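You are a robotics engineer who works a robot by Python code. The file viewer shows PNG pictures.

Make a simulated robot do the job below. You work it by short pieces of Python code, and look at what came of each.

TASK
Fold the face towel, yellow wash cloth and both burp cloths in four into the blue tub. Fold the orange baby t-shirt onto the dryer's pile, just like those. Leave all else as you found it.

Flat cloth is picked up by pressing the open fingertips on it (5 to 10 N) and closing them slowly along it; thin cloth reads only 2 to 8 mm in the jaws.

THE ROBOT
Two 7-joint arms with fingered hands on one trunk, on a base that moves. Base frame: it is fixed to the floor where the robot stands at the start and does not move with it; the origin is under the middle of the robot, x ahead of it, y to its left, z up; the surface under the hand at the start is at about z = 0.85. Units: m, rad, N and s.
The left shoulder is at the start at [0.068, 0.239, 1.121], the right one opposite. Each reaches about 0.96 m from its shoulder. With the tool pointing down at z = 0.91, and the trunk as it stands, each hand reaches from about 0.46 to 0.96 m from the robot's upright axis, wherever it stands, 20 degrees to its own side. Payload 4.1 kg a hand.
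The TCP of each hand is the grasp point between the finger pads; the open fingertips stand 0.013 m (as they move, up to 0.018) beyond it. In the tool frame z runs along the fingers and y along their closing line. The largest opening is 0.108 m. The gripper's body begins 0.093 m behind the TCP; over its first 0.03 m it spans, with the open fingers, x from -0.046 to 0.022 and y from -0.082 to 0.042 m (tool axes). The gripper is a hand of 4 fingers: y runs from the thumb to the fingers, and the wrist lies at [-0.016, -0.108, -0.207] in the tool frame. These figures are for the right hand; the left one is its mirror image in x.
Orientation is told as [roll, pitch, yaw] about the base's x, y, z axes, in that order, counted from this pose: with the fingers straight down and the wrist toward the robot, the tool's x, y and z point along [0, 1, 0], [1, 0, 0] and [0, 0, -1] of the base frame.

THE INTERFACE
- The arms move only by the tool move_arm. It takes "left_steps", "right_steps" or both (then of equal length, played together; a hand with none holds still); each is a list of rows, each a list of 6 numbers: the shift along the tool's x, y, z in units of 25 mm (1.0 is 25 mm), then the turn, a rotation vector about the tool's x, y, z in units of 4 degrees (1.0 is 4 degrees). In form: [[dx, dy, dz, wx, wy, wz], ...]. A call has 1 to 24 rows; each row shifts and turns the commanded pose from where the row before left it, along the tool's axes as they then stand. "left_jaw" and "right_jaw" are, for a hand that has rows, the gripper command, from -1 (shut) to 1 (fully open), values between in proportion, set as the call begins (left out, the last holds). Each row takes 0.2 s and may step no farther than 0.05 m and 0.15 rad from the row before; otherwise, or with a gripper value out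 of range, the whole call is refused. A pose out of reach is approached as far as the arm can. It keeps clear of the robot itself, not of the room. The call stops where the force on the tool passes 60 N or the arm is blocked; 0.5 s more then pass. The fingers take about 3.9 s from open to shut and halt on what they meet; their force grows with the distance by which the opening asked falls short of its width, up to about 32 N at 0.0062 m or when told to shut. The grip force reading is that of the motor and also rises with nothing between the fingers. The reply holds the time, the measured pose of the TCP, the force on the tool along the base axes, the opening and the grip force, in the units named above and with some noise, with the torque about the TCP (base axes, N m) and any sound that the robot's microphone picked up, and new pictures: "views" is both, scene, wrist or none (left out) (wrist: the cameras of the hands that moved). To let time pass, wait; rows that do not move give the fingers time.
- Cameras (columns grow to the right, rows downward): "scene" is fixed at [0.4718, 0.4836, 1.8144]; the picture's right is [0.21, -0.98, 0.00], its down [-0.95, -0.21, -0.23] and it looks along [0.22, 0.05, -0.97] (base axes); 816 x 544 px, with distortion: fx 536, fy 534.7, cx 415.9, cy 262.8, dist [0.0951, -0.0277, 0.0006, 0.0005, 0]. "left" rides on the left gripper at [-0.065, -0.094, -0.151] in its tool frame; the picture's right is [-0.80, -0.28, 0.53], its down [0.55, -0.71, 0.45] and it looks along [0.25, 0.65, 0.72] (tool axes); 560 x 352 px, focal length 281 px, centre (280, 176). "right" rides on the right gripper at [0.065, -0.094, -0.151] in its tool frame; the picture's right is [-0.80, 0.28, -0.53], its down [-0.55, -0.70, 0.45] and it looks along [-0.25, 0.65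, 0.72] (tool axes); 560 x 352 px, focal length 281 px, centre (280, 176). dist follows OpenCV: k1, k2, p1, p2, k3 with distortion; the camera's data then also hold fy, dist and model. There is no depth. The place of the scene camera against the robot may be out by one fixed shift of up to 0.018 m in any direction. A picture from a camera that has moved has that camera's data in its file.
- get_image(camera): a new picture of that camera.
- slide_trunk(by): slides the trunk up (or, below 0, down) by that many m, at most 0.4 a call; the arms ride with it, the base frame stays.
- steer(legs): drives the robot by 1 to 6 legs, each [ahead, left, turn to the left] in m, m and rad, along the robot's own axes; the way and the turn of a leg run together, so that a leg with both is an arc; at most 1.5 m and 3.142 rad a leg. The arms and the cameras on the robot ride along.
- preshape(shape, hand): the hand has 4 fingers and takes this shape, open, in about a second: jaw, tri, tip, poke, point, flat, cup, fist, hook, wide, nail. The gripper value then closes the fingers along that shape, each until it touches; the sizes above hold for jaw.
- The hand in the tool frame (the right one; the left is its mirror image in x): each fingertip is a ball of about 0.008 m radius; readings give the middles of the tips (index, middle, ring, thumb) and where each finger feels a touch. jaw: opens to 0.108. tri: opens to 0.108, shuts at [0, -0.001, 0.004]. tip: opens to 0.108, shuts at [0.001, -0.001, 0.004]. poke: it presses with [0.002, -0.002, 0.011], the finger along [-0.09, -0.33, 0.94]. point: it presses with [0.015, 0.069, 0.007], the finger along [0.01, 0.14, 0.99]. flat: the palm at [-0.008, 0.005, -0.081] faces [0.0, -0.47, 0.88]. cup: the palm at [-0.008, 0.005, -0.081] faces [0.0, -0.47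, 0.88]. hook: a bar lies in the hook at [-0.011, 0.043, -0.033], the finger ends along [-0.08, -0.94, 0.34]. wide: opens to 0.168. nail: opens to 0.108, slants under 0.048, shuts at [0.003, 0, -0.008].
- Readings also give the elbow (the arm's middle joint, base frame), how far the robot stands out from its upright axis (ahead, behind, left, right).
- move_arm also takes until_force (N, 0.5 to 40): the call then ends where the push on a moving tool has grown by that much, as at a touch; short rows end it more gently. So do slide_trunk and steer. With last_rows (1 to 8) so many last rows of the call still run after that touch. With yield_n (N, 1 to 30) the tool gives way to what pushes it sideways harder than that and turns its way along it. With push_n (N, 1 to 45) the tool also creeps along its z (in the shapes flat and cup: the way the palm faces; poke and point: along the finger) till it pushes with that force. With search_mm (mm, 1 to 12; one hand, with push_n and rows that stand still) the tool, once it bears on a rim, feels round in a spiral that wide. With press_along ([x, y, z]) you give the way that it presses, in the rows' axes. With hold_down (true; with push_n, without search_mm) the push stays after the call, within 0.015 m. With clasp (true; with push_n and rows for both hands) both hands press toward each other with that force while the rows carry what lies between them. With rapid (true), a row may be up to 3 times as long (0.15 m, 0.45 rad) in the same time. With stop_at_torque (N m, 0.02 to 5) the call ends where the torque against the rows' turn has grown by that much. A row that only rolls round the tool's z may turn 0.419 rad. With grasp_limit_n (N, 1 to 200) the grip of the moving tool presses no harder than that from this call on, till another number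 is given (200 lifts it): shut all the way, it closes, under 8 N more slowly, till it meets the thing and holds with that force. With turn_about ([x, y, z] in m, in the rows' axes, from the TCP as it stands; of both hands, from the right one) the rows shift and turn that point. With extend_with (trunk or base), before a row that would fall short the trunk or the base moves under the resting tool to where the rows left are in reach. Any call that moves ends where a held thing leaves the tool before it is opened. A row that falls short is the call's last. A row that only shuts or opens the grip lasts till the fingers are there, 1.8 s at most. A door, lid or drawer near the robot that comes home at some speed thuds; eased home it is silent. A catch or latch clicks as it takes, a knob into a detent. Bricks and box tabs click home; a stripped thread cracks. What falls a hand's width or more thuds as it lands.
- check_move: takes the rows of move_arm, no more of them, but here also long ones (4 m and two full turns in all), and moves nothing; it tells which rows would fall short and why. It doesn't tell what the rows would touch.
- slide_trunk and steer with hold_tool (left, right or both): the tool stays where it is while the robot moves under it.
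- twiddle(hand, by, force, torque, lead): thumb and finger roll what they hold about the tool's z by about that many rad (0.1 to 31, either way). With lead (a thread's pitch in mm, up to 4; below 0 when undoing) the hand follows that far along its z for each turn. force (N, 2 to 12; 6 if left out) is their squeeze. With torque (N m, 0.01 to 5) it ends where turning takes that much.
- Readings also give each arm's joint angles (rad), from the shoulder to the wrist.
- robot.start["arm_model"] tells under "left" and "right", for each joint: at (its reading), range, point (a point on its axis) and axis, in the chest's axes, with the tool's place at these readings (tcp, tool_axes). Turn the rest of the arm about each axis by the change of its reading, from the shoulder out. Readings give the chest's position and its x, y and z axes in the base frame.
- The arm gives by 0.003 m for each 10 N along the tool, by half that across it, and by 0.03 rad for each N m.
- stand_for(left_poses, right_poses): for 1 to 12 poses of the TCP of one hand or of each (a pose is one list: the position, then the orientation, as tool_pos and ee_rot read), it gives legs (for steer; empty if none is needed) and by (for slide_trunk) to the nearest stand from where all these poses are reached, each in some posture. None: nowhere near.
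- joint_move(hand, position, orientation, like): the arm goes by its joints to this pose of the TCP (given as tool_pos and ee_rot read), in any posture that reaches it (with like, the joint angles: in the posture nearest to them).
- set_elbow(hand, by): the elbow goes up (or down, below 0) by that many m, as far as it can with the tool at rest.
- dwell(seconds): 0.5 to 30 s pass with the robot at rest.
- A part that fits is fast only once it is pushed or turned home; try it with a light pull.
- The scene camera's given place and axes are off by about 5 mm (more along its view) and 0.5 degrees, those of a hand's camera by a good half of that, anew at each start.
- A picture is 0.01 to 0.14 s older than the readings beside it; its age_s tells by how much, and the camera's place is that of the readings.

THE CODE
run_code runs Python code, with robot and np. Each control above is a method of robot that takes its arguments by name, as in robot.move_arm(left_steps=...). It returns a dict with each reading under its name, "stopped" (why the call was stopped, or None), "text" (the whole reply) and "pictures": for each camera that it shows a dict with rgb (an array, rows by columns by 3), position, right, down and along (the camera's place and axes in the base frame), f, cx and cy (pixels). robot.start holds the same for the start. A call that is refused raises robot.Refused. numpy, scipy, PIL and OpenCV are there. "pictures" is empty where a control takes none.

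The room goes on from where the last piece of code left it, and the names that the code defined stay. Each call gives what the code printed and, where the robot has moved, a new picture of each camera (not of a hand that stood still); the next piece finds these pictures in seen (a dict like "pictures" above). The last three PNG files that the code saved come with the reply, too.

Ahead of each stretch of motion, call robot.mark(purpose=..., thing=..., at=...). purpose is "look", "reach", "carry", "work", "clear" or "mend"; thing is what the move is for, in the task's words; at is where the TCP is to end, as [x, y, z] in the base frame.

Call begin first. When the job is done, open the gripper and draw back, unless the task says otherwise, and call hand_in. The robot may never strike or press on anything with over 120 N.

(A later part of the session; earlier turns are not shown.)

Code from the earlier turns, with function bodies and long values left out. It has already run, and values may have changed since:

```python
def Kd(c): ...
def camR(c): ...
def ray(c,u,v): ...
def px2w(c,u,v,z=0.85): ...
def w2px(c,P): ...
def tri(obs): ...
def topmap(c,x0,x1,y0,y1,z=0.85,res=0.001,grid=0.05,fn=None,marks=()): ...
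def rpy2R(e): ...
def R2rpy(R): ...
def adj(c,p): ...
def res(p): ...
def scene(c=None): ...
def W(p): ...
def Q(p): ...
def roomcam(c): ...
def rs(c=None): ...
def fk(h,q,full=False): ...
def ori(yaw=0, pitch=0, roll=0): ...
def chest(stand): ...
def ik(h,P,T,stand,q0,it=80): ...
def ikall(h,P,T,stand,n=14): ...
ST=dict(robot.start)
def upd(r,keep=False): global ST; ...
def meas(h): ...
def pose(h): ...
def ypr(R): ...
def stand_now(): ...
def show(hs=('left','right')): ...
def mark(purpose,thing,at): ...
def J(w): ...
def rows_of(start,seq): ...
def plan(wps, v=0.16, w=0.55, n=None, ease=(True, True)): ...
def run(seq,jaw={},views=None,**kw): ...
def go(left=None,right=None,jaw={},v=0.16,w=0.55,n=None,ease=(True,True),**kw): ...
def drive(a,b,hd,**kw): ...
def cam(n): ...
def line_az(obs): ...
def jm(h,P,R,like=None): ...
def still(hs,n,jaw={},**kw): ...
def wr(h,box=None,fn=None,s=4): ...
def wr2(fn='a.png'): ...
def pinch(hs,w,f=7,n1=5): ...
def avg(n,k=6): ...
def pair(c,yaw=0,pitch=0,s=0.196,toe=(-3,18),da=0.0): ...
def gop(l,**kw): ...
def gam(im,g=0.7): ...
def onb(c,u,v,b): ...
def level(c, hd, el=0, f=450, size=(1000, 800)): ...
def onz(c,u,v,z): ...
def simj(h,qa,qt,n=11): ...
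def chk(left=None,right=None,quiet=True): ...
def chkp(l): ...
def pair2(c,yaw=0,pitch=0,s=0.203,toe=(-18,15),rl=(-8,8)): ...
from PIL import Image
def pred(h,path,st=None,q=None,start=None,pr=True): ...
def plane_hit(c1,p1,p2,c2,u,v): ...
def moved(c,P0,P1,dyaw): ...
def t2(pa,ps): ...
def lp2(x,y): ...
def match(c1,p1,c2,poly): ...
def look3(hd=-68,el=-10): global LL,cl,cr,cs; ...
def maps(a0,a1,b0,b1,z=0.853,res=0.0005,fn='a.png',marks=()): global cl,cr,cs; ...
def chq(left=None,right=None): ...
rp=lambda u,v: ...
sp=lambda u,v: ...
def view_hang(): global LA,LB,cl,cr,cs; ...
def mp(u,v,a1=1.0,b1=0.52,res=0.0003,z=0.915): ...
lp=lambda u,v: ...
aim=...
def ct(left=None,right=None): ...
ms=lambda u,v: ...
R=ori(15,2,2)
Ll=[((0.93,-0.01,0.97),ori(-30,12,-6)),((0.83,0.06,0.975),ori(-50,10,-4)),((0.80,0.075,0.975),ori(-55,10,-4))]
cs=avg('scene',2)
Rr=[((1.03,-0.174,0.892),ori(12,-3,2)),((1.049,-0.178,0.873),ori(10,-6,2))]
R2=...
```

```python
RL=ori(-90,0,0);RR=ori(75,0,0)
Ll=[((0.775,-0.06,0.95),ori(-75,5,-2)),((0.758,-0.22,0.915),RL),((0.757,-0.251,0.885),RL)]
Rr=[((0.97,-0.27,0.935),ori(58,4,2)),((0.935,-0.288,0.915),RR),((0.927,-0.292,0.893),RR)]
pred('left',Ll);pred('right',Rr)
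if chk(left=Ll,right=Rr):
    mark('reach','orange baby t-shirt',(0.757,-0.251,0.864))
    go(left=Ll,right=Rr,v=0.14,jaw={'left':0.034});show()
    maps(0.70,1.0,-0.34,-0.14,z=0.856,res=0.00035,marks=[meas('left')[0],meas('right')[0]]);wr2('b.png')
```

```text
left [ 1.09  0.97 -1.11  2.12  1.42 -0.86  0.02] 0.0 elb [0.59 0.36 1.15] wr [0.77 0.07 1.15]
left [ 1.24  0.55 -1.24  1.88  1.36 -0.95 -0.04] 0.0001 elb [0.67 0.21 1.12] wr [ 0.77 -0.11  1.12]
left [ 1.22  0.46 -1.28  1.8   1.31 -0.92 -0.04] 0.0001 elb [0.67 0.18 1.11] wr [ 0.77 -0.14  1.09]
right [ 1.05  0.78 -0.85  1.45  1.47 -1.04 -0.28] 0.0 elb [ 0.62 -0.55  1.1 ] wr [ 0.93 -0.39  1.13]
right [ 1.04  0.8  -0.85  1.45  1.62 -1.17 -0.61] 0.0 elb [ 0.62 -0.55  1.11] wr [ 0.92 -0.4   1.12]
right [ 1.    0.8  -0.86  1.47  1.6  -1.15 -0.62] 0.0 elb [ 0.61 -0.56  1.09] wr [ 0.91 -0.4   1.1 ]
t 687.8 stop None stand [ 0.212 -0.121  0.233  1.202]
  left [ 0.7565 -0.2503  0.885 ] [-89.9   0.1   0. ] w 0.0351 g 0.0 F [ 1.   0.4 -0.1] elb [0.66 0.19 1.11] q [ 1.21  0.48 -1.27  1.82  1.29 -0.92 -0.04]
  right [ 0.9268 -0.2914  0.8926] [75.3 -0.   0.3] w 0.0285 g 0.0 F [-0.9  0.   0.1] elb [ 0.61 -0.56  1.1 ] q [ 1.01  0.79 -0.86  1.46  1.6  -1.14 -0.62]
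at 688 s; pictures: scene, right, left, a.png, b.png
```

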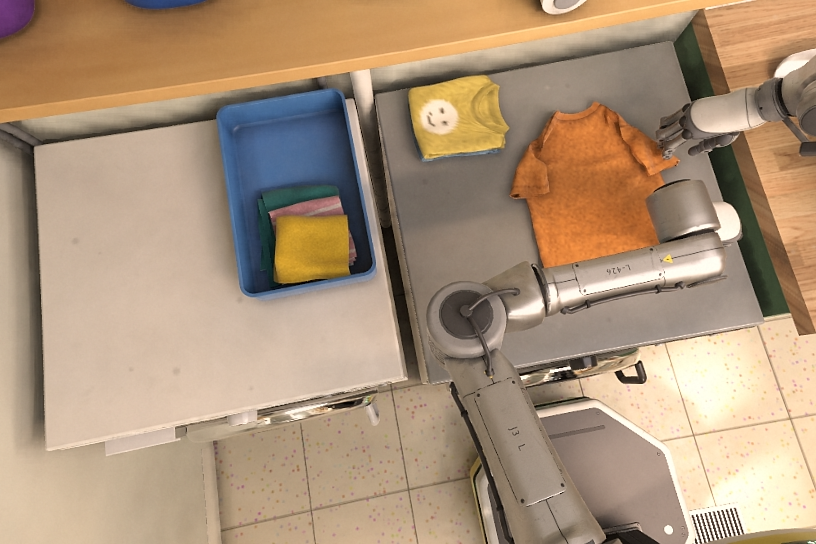

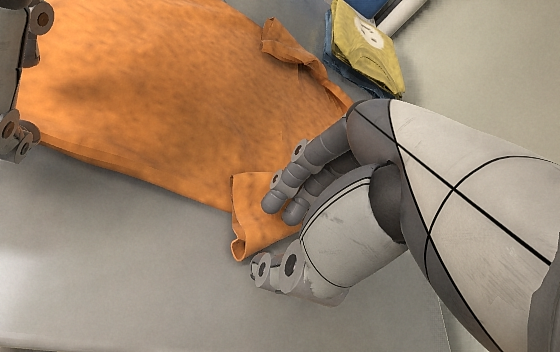

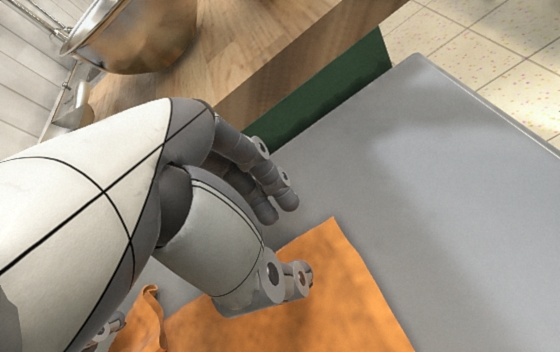

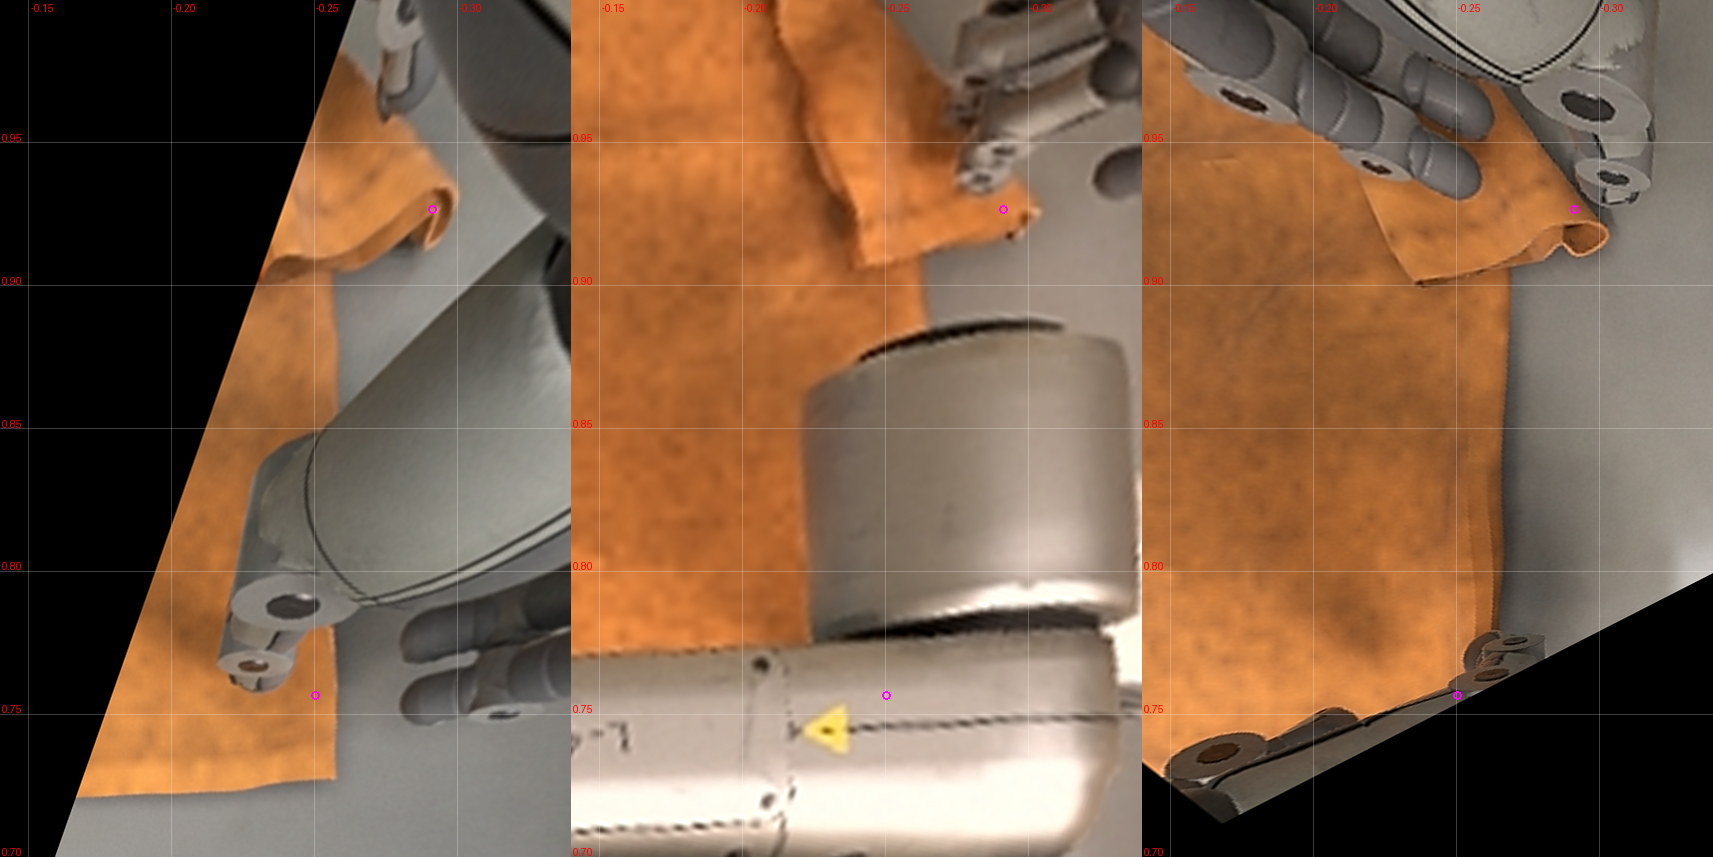

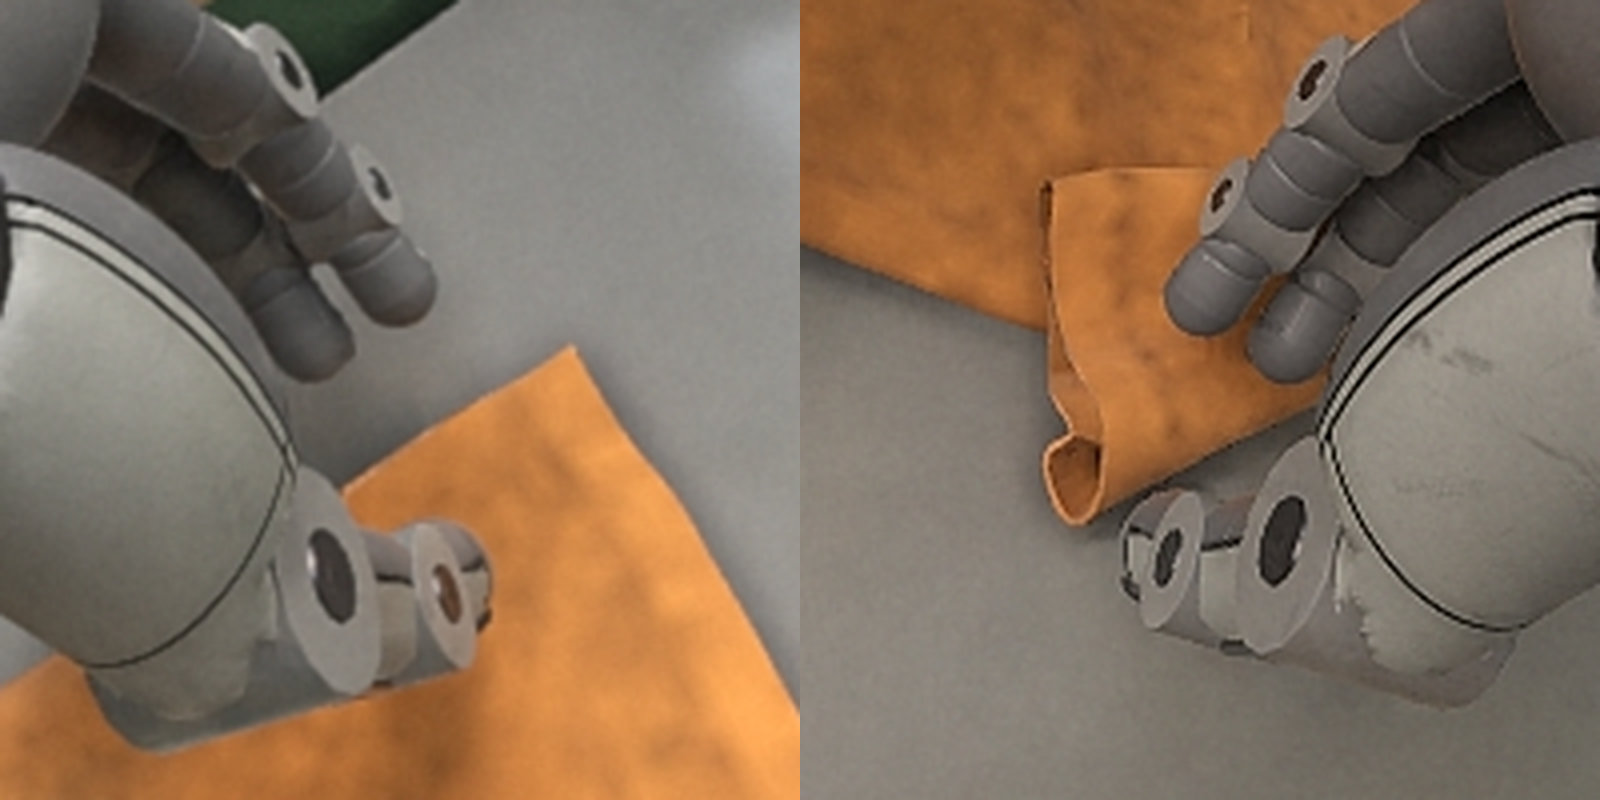

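```python
RR=ori(88,0,0)
go(left=[((0.755,-0.248,0.866),RL)],right=[((0.933,-0.284,0.867),RR)],v=0.06)
mark('work','orange baby t-shirt',(0.757,-0.178,0.874))
still(['left','right'],4,push_n=4);show()
n=7
r=upd(robot.move_arm(left_steps=[[0,-0.014/0.025/n,0,0,0,0]]*n,right_steps=[[0,0.008/0.025/n,0,0,0,0]]*n,left_jaw=-1,right_jaw=-1,push_n=4));show()
print(ST['left_fingertips'],ST['right_fingertips'])
wr2('b.png');maps(0.70,1.0,-0.34,-0.14,z=0.856,res=0.00035)
```

```text
t 690.1 stop None stand [ 0.212 -0.121  0.233  1.202]
  left [ 0.7542 -0.2478  0.8643] [-90.2  -0.   -0.1] w 0.0351 g 0.2 F [1.8 0.4 2.5] elb [0.66 0.19 1.09] q [ 1.18  0.47 -1.29  1.8   1.28 -0.9  -0.06]
  right [ 0.9334 -0.2838  0.8656] [87.9  0.1 -0.4] w 0.0281 g 0.1 F [-2.5 -0.5  3.3] elb [ 0.62 -0.53  1.09] q [ 1.04  0.69 -0.86  1.27  1.69 -1.24 -0.94]
t 692.0 stop None stand [ 0.212 -0.121  0.233  1.202]
  left [ 0.7546 -0.2348  0.8638] [-90.2  -0.   -0.1] w 0.0 g 21.8 F [ 0.4 -0.7  5.8] elb [0.65 0.2  1.09] q [ 1.17  0.5  -1.29  1.82  1.28 -0.9  -0.07]
  right [ 0.9338 -0.2752  0.8655] [87.9 -0.  -0.5] w 0.0 g 31.9 F [-1.8  0.8  4. ] elb [ 0.63 -0.52  1.09] q [ 1.05  0.68 -0.86  1.27  1.68 -1.24 -0.93]
[[-0.0104, 0.0036, 0.0051], [0.0088, 0.0057, 0.0051], [0.0267, 0.0006, 0.0009], [-0.001, -0.0112, 0.0044]] [[0.0087, 0.0023, 0.0038], [-0.0082, 0.0018, 0.0033], [-0.0281, 0.0008, 0.0003], [-0.0004, -0.012, 0.0045]]
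at 693 s; pictures: scene, right, left, b.png, a.png
```

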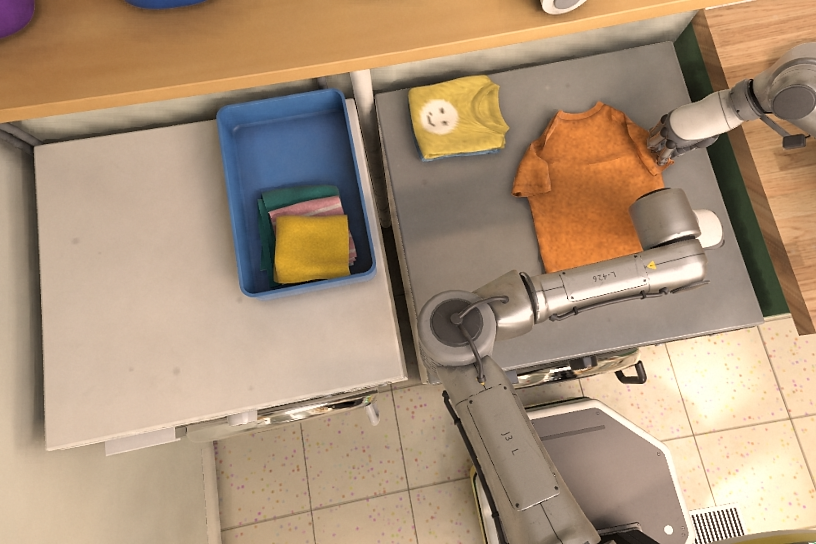

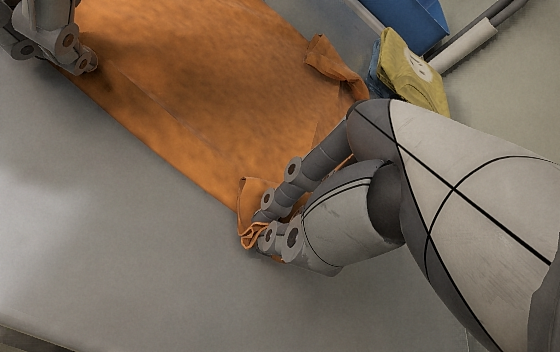

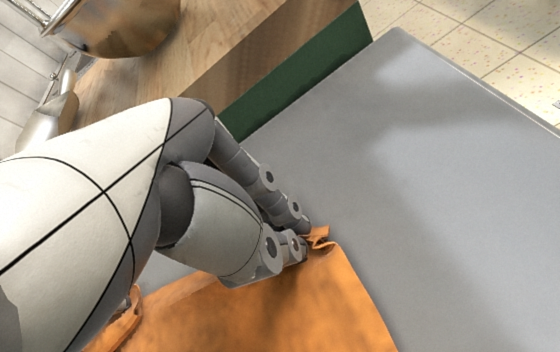

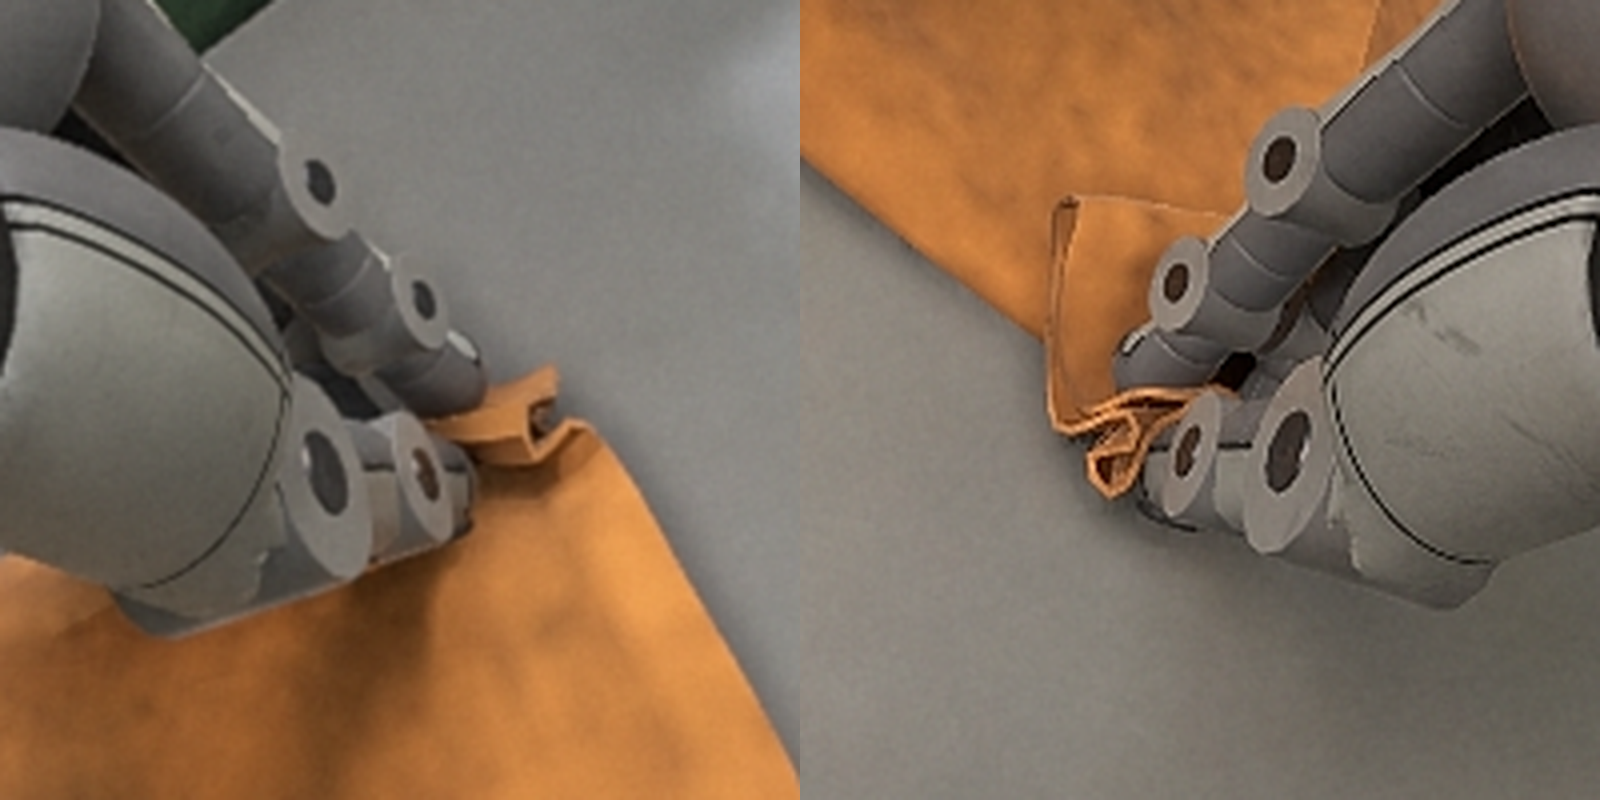

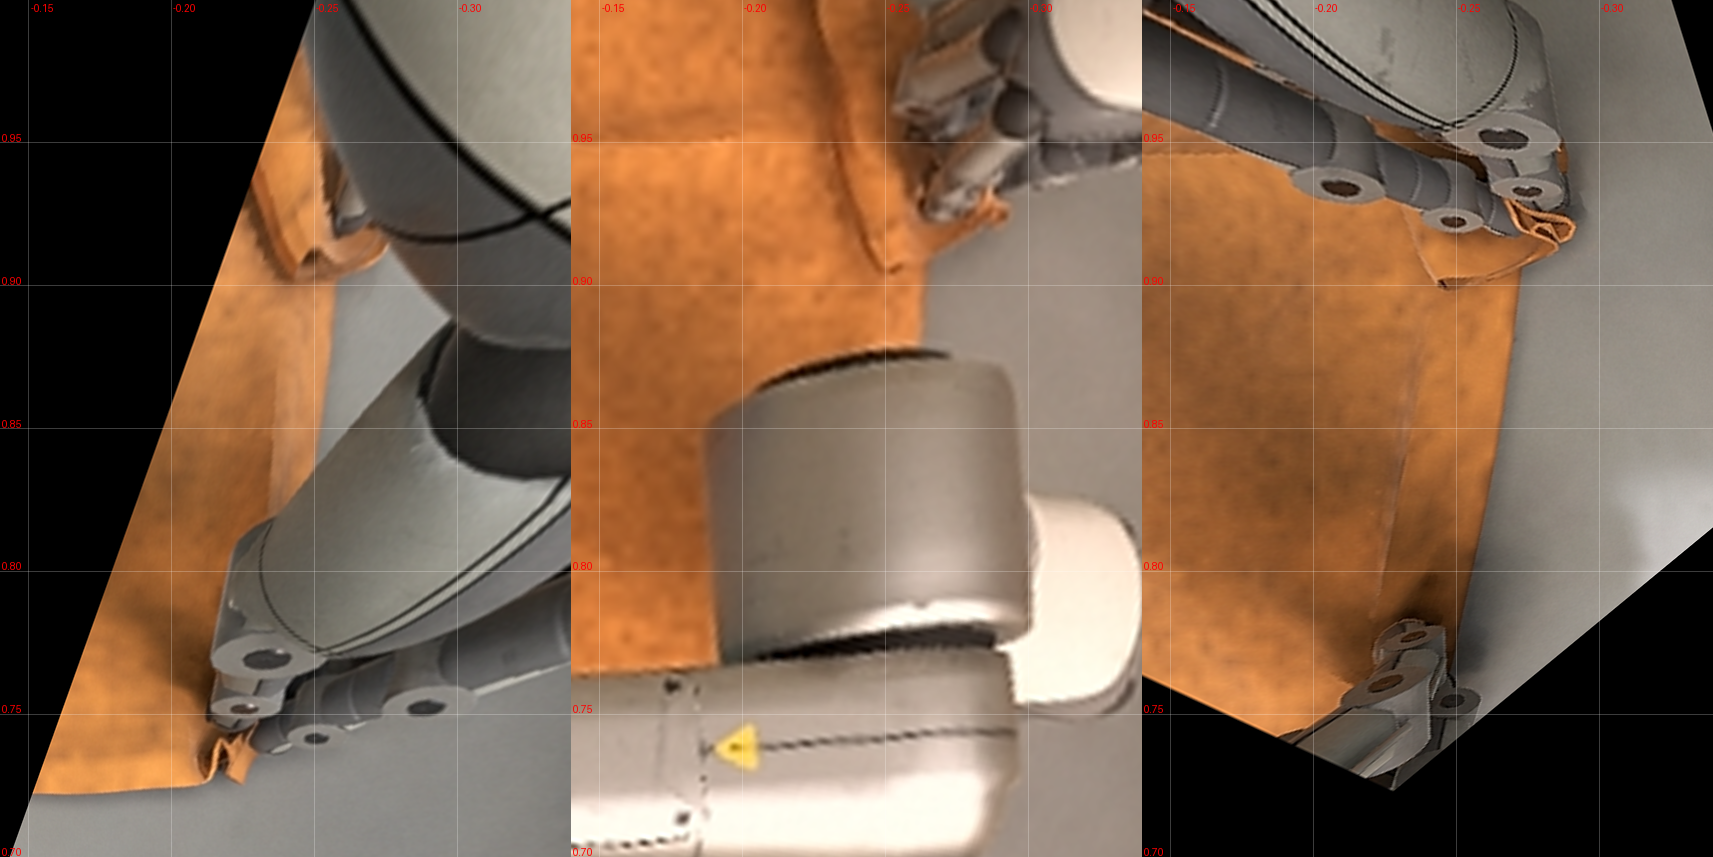

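```python
Ll=[((0.755,-0.229,0.877),ori(-90,5,0)),((0.755,-0.208,0.887),ori(-90,18,0)),((0.755,-0.184,0.878),ori(-90,30,0))]
Rr=[((0.934,-0.262,0.898),ori(88,-5,-3)),((0.934,-0.21,0.921),ori(86,-14,-6)),((0.933,-0.157,0.888),ori(84,-22,-10))]
pred('left',Ll);pred('right',Rr)
if chk(left=Ll,right=Rr):
    go(left=Ll,right=Rr,v=0.06);show()
    wr2('b.png');maps(0.70,1.10,-0.30,0.04,z=0.858,res=0.00055)
```

```text
left [ 1.13  0.53 -1.25  1.86  1.29 -0.85 -0.09] 0.0001 elb [0.65 0.22 1.09] wr [ 0.77 -0.1   1.07]
left [ 1.01  0.64 -1.17  1.92  1.4  -0.67 -0.27] 0.0001 elb [0.62 0.27 1.06] wr [ 0.77 -0.04  1.05]
left [ 0.87  0.7  -1.06  1.91  1.67 -0.56 -0.63] 0.0 elb [0.59 0.3  1.03] wr [0.77 0.01 1.  ]
right [ 1.09  0.71 -0.9   1.38  1.61 -1.25 -0.81] 0.0001 elb [ 0.64 -0.52  1.11] wr [ 0.94 -0.35  1.11]
right [ 1.2   0.63 -1.01  1.43  1.45 -1.29 -0.59] 0.0002 elb [ 0.66 -0.48  1.13] wr [ 0.92 -0.26  1.15]
right [ 1.24  0.49 -1.14  1.38  1.28 -1.29 -0.46] 0.0 elb [ 0.67 -0.43  1.12] wr [ 0.91 -0.18  1.12]
t 696.6 stop None stand [ 0.212 -0.121  0.233  1.201]
  left [ 0.7547 -0.1834  0.8755] [-89.8  30.   -0.2] w 0.0 g 32.4 F [0.5 0.6 0. ] elb [0.58 0.3  1.03] q [ 0.86  0.71 -1.04  1.91  1.67 -0.57 -0.64]
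  right [ 0.9329 -0.1586  0.8847] [ 84.1 -22.4  -9.8] w 0.0 g 31.9 F [-2.7 -0.2 -0.1] elb [ 0.67 -0.43  1.12] q [ 1.25  0.47 -1.14  1.36  1.28 -1.29 -0.46]
at 697 s; pictures: scene, right, left, b.png, a.png
```

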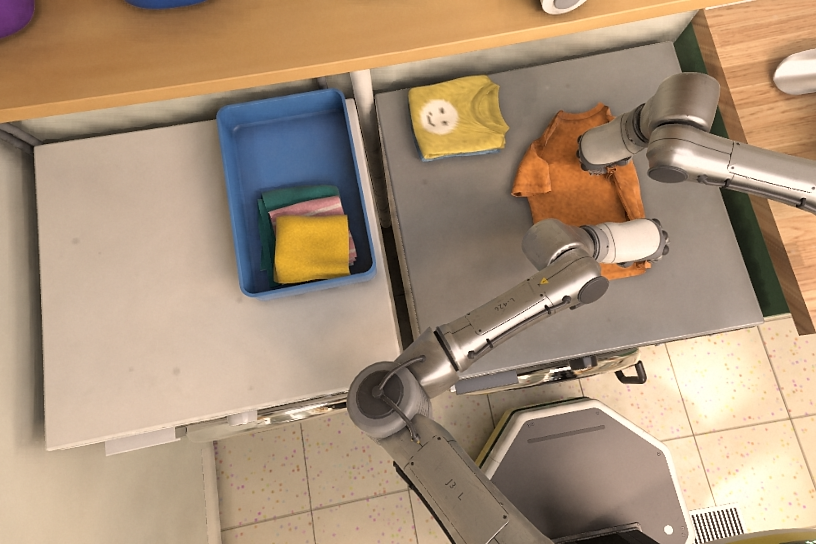

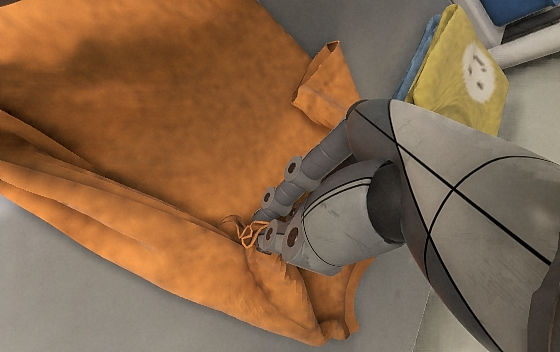

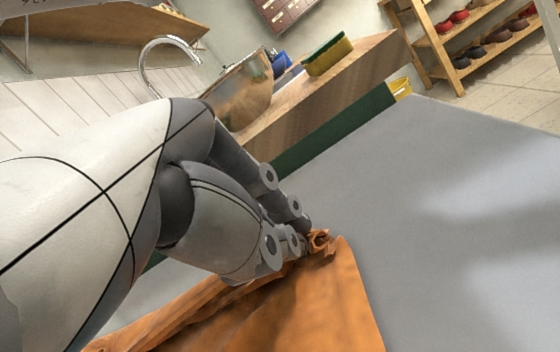

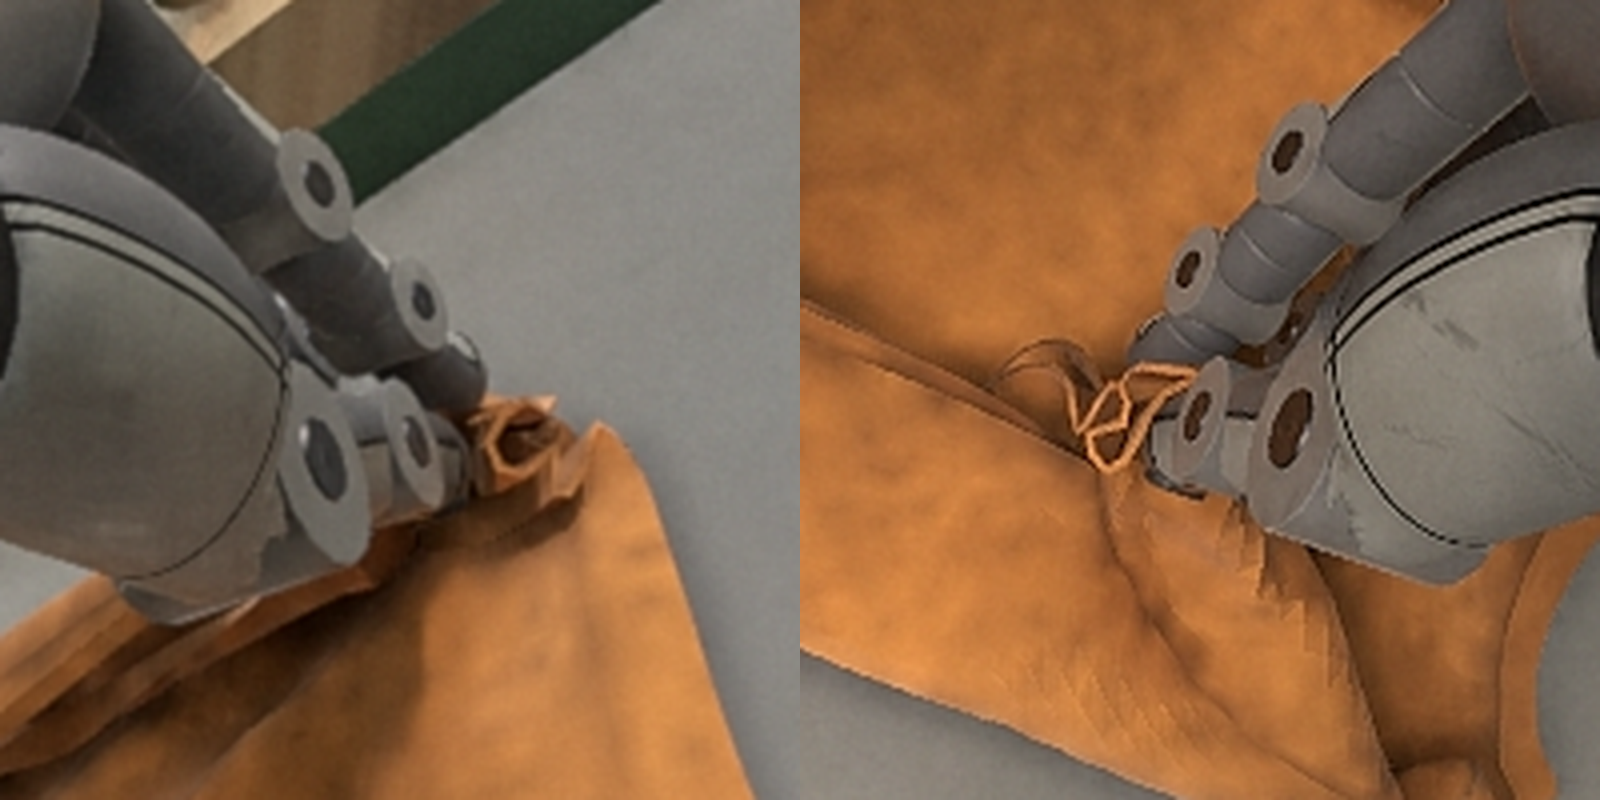

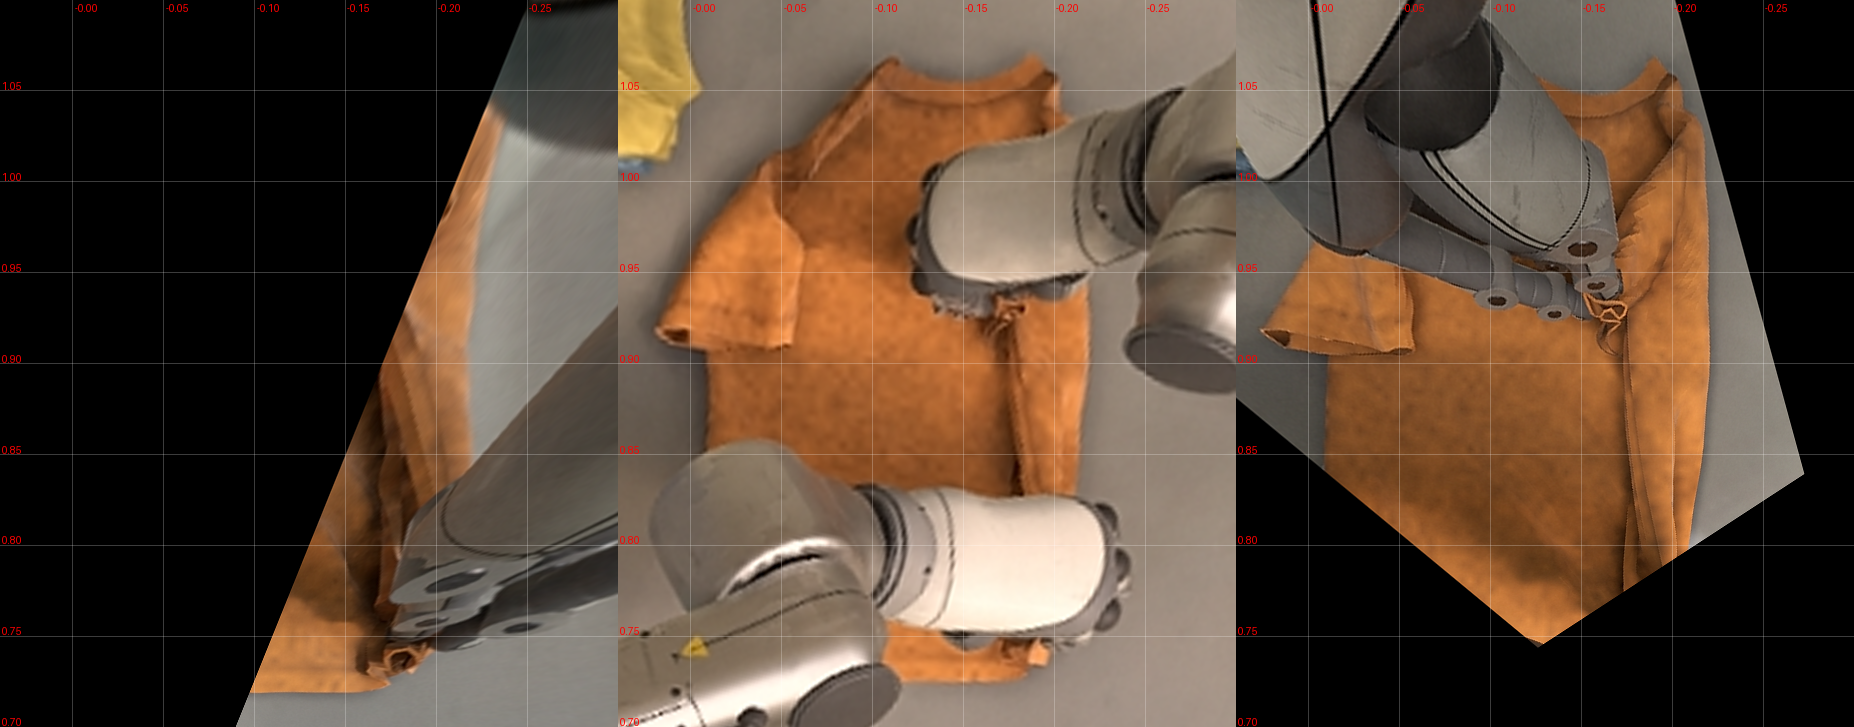

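```python
mark('clear','orange baby t-shirt',(0.755,-0.13,0.93))
go(left=[((0.755,-0.192,0.881),ori(-90,28,0))],right=[((0.933,-0.155,0.885),ori(84,-20,-10))],n=2)
go(left=[((0.755,-0.186,0.882),ori(-90,24,0))],right=[((0.933,-0.148,0.885),ori(84,-16,-10))],jaw={'left':0.028,'right':0.026},n=6)
wr2('b.png')
Ll=[((0.755,-0.165,0.879),ori(-90,12,0)),((0.755,-0.138,0.877),ori(-90,6,0)),((0.755,-0.125,0.90),ori(-90,8,0)),((0.76,-0.10,0.935),ori(-88,12,0))]
Rr=[((0.933,-0.13,0.884),ori(84,-8,-10)),((0.933,-0.115,0.888),ori(84,-4,-10)),((0.933,-0.112,0.91),ori(84,-2,-10)),((0.93,-0.13,0.945),ori(82,0,-8))]
if chk(left=Ll,right=Rr):
    go(left=Ll,right=Rr,v=0.07);show()
    maps(0.70,1.10,-0.30,0.04,z=0.858,res=0.00055)
```

```text
t 701.5 stop None stand [ 0.212 -0.121  0.233  1.202]
  left [ 0.7611 -0.0998  0.935 ] [-88.1  11.7  -0.2] w 0.0293 g 0.0 F [ 0.5 -0.5 -0.7] elb [0.59 0.34 1.13] q [ 1.06  0.91 -1.09  2.06  1.58 -0.79 -0.32]
  right [ 0.9293 -0.1306  0.9448] [81.8  0.2 -8. ] w 0.0269 g 0.1 F [ 1.2 -0.1 -1.1] elb [ 0.65 -0.47  1.11] q [ 1.15  0.57 -0.93  1.52  1.38 -1.12 -0.44]
at 701 s; pictures: scene, right, left, b.png, a.png
```

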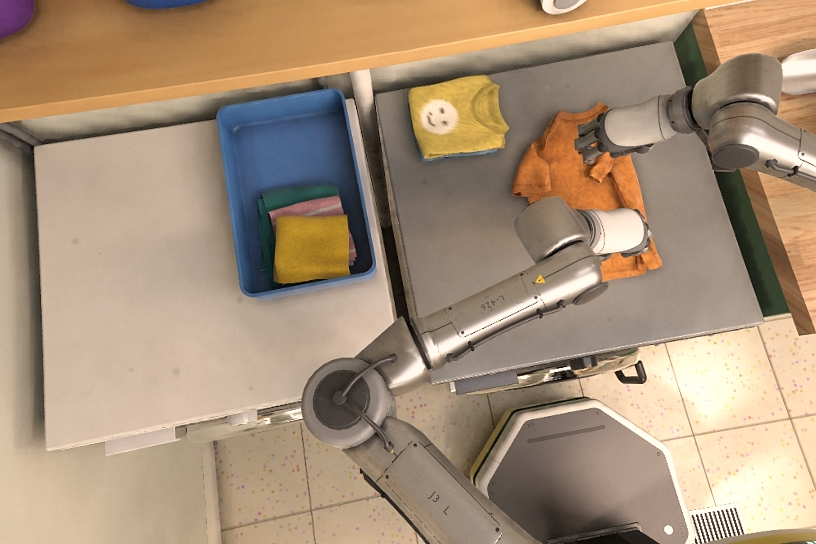

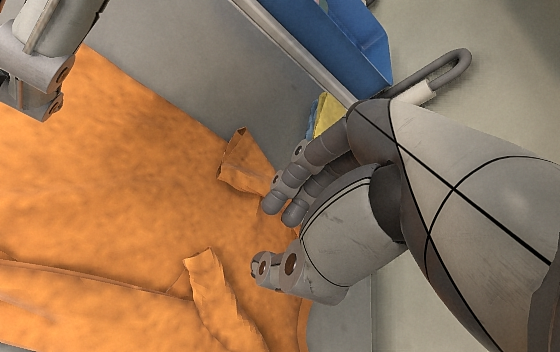

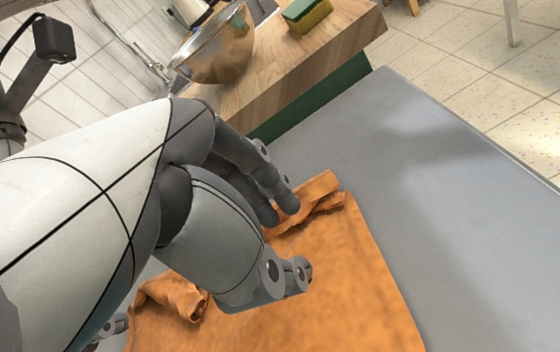

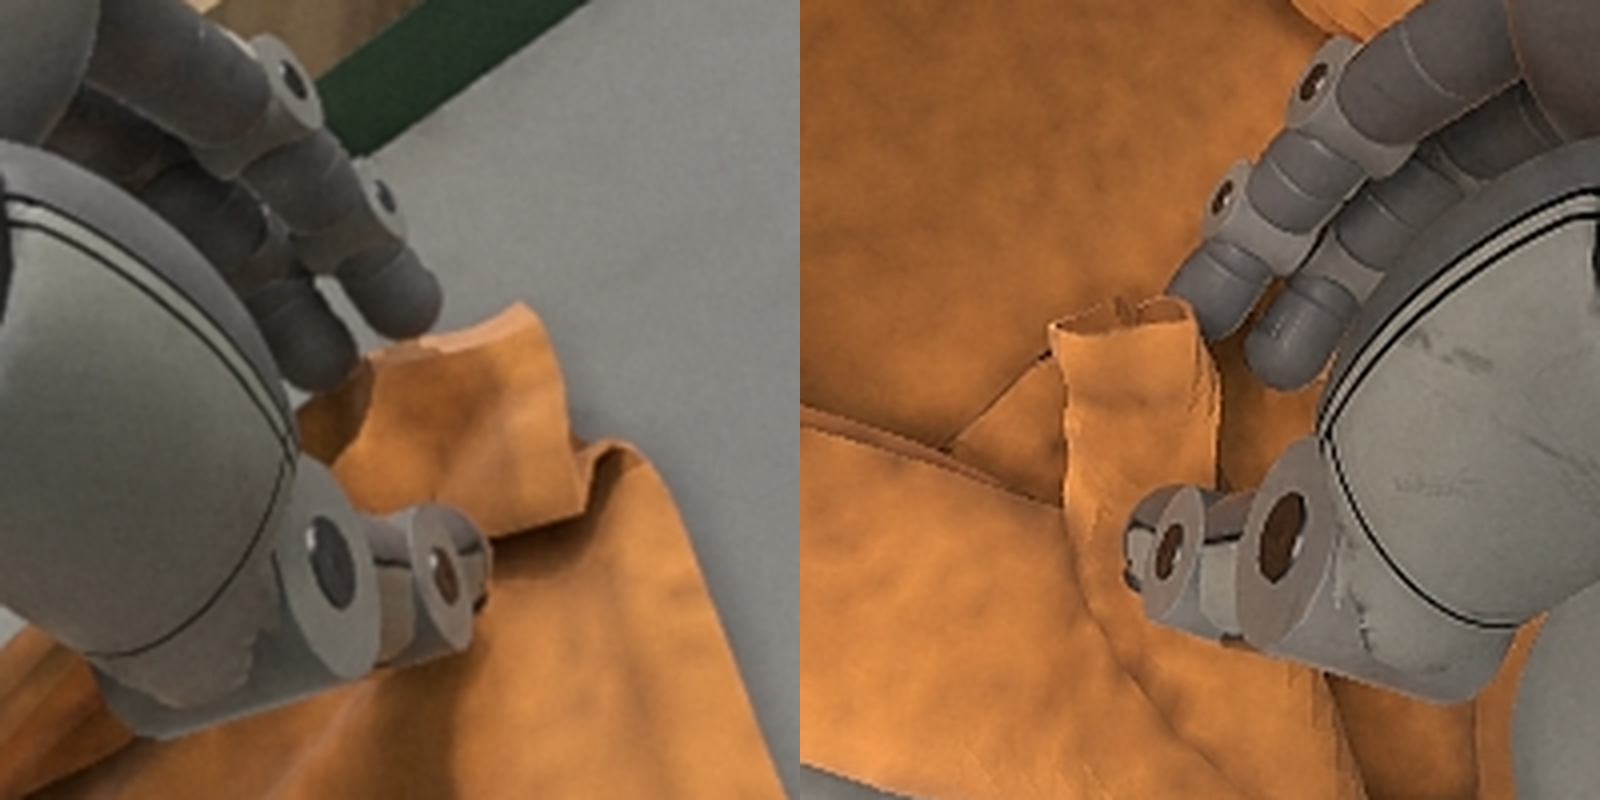

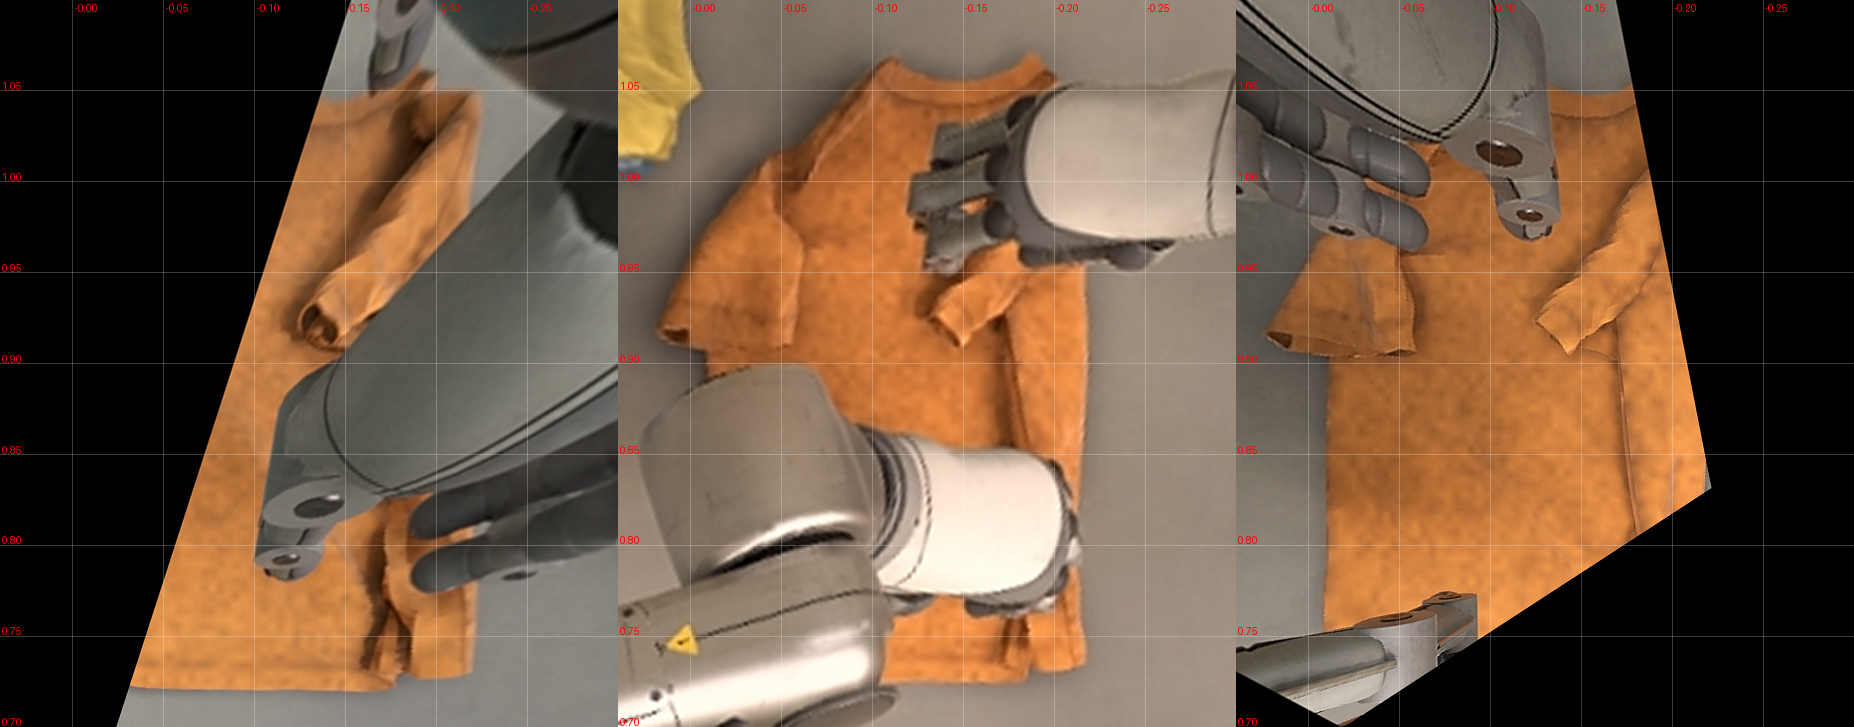

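```python
cl=avg('left',5);cs=avg('scene',6)
LA=aim(cl,(0.76,-0.19,0.86),1800,(1000,800));Image.fromarray(LA['rgb']).save('l.png')
topmap(cs,0.70,0.92,-0.26,-0.10,z=0.858,res=0.00025,fn='s.png');
```

```text
at 701 s; pictures: l.png, s.png
```

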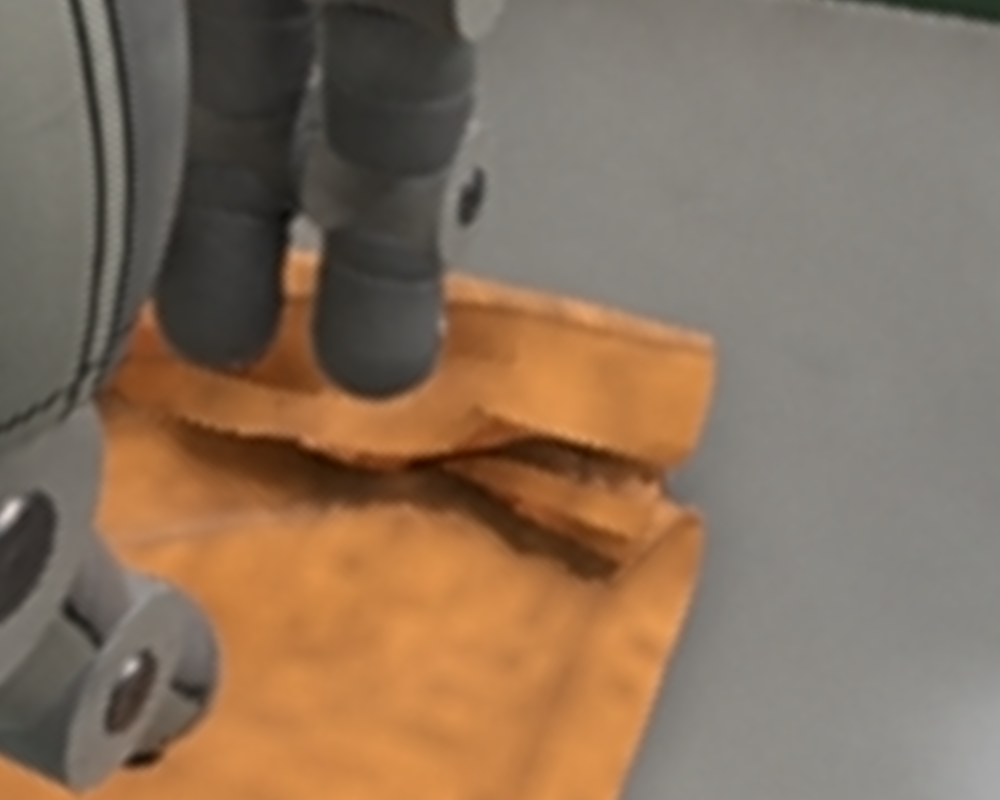

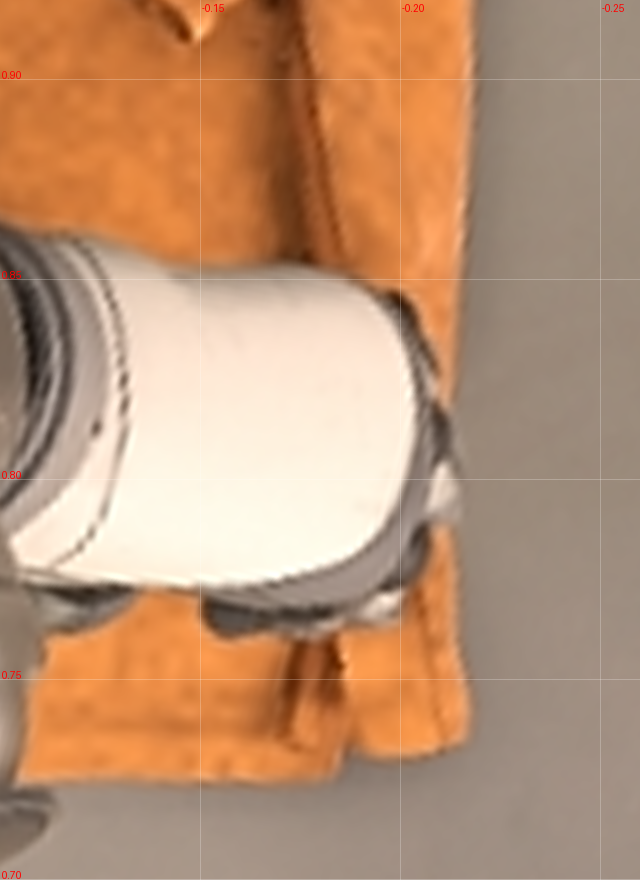

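```python
ms=lambda u,v:tuple(w2px(cs,np.array([0.92-v*0.00025,-0.10-u*0.00025,0.858])).ravel())
for k,o in {'corner':[(LA,715,342),(cs,*ms(467,742))],'notch':[(LA,665,478),(cs,*ms(350,748))],'pleat foot':[(LA,700,517),(cs,*ms(338,775))],'pleat in':[(LA,618,573),(cs,*ms(285,742))]}.items():
    P,e=tri(o);print(k,np.round(P,4),np.round(e,4))
print(cl['position'])
```

```text
corner [ 0.7317 -0.2159  0.8598] [0.0026 0.0026]
notch [ 0.7329 -0.1921  0.8483] [0.0015 0.0015]
pleat foot [ 0.7267 -0.1926  0.8405] [0.0018 0.0018]
pleat in [ 0.7372 -0.1829  0.8324] [0.0008 0.0008]
[0.6923 0.0207 1.0641]
at 701 s; pictures: none, as the robot has not moved
```

```python
mark('mend','orange baby t-shirt',(0.751,-0.172,0.876))
R1=ori(-90,-14,0)
Ll=[((0.754,-0.19,0.92),ori(-90,-6,0)),((0.751,-0.216,0.895),R1),((0.751,-0.214,0.8685),R1)]
if chk(left=Ll):
    go(left=Ll,v=0.10);show(['left'])
    go(left=[((0.751,-0.205,0.868),ori(-90,-10,0))],n=2)
    wr('left',fn='l0.png')
    go(left=[((0.751,-0.203,0.869),ori(-90,-6,0))],jaw={'left':0},n=6);show(['left']);wr('left',fn='l1.png')
```

```text
t 704.5 stop None stand [ 0.212 -0.121  0.233  1.201]
  left [ 0.7512 -0.2142  0.8691] [-89.9 -13.7   0. ] w 0.0293 g 0.1 F [1.  0.7 0.1] elb [0.67 0.17 1.14] q [ 1.3   0.47 -1.37  1.81  1.33 -1.07  0.02]
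t 706.9 stop None stand [ 0.212 -0.121  0.233  1.201]
  left [ 0.7505 -0.2027  0.8689] [-89.9  -6.4  -0.1] w 0.0 g 0.0 F [0.6 0.7 0. ] elb [0.66 0.21 1.12] q [ 1.23  0.55 -1.33  1.88  1.31 -0.97 -0.02]
at 707 s; pictures: scene, left, l0.png, l1.png
```

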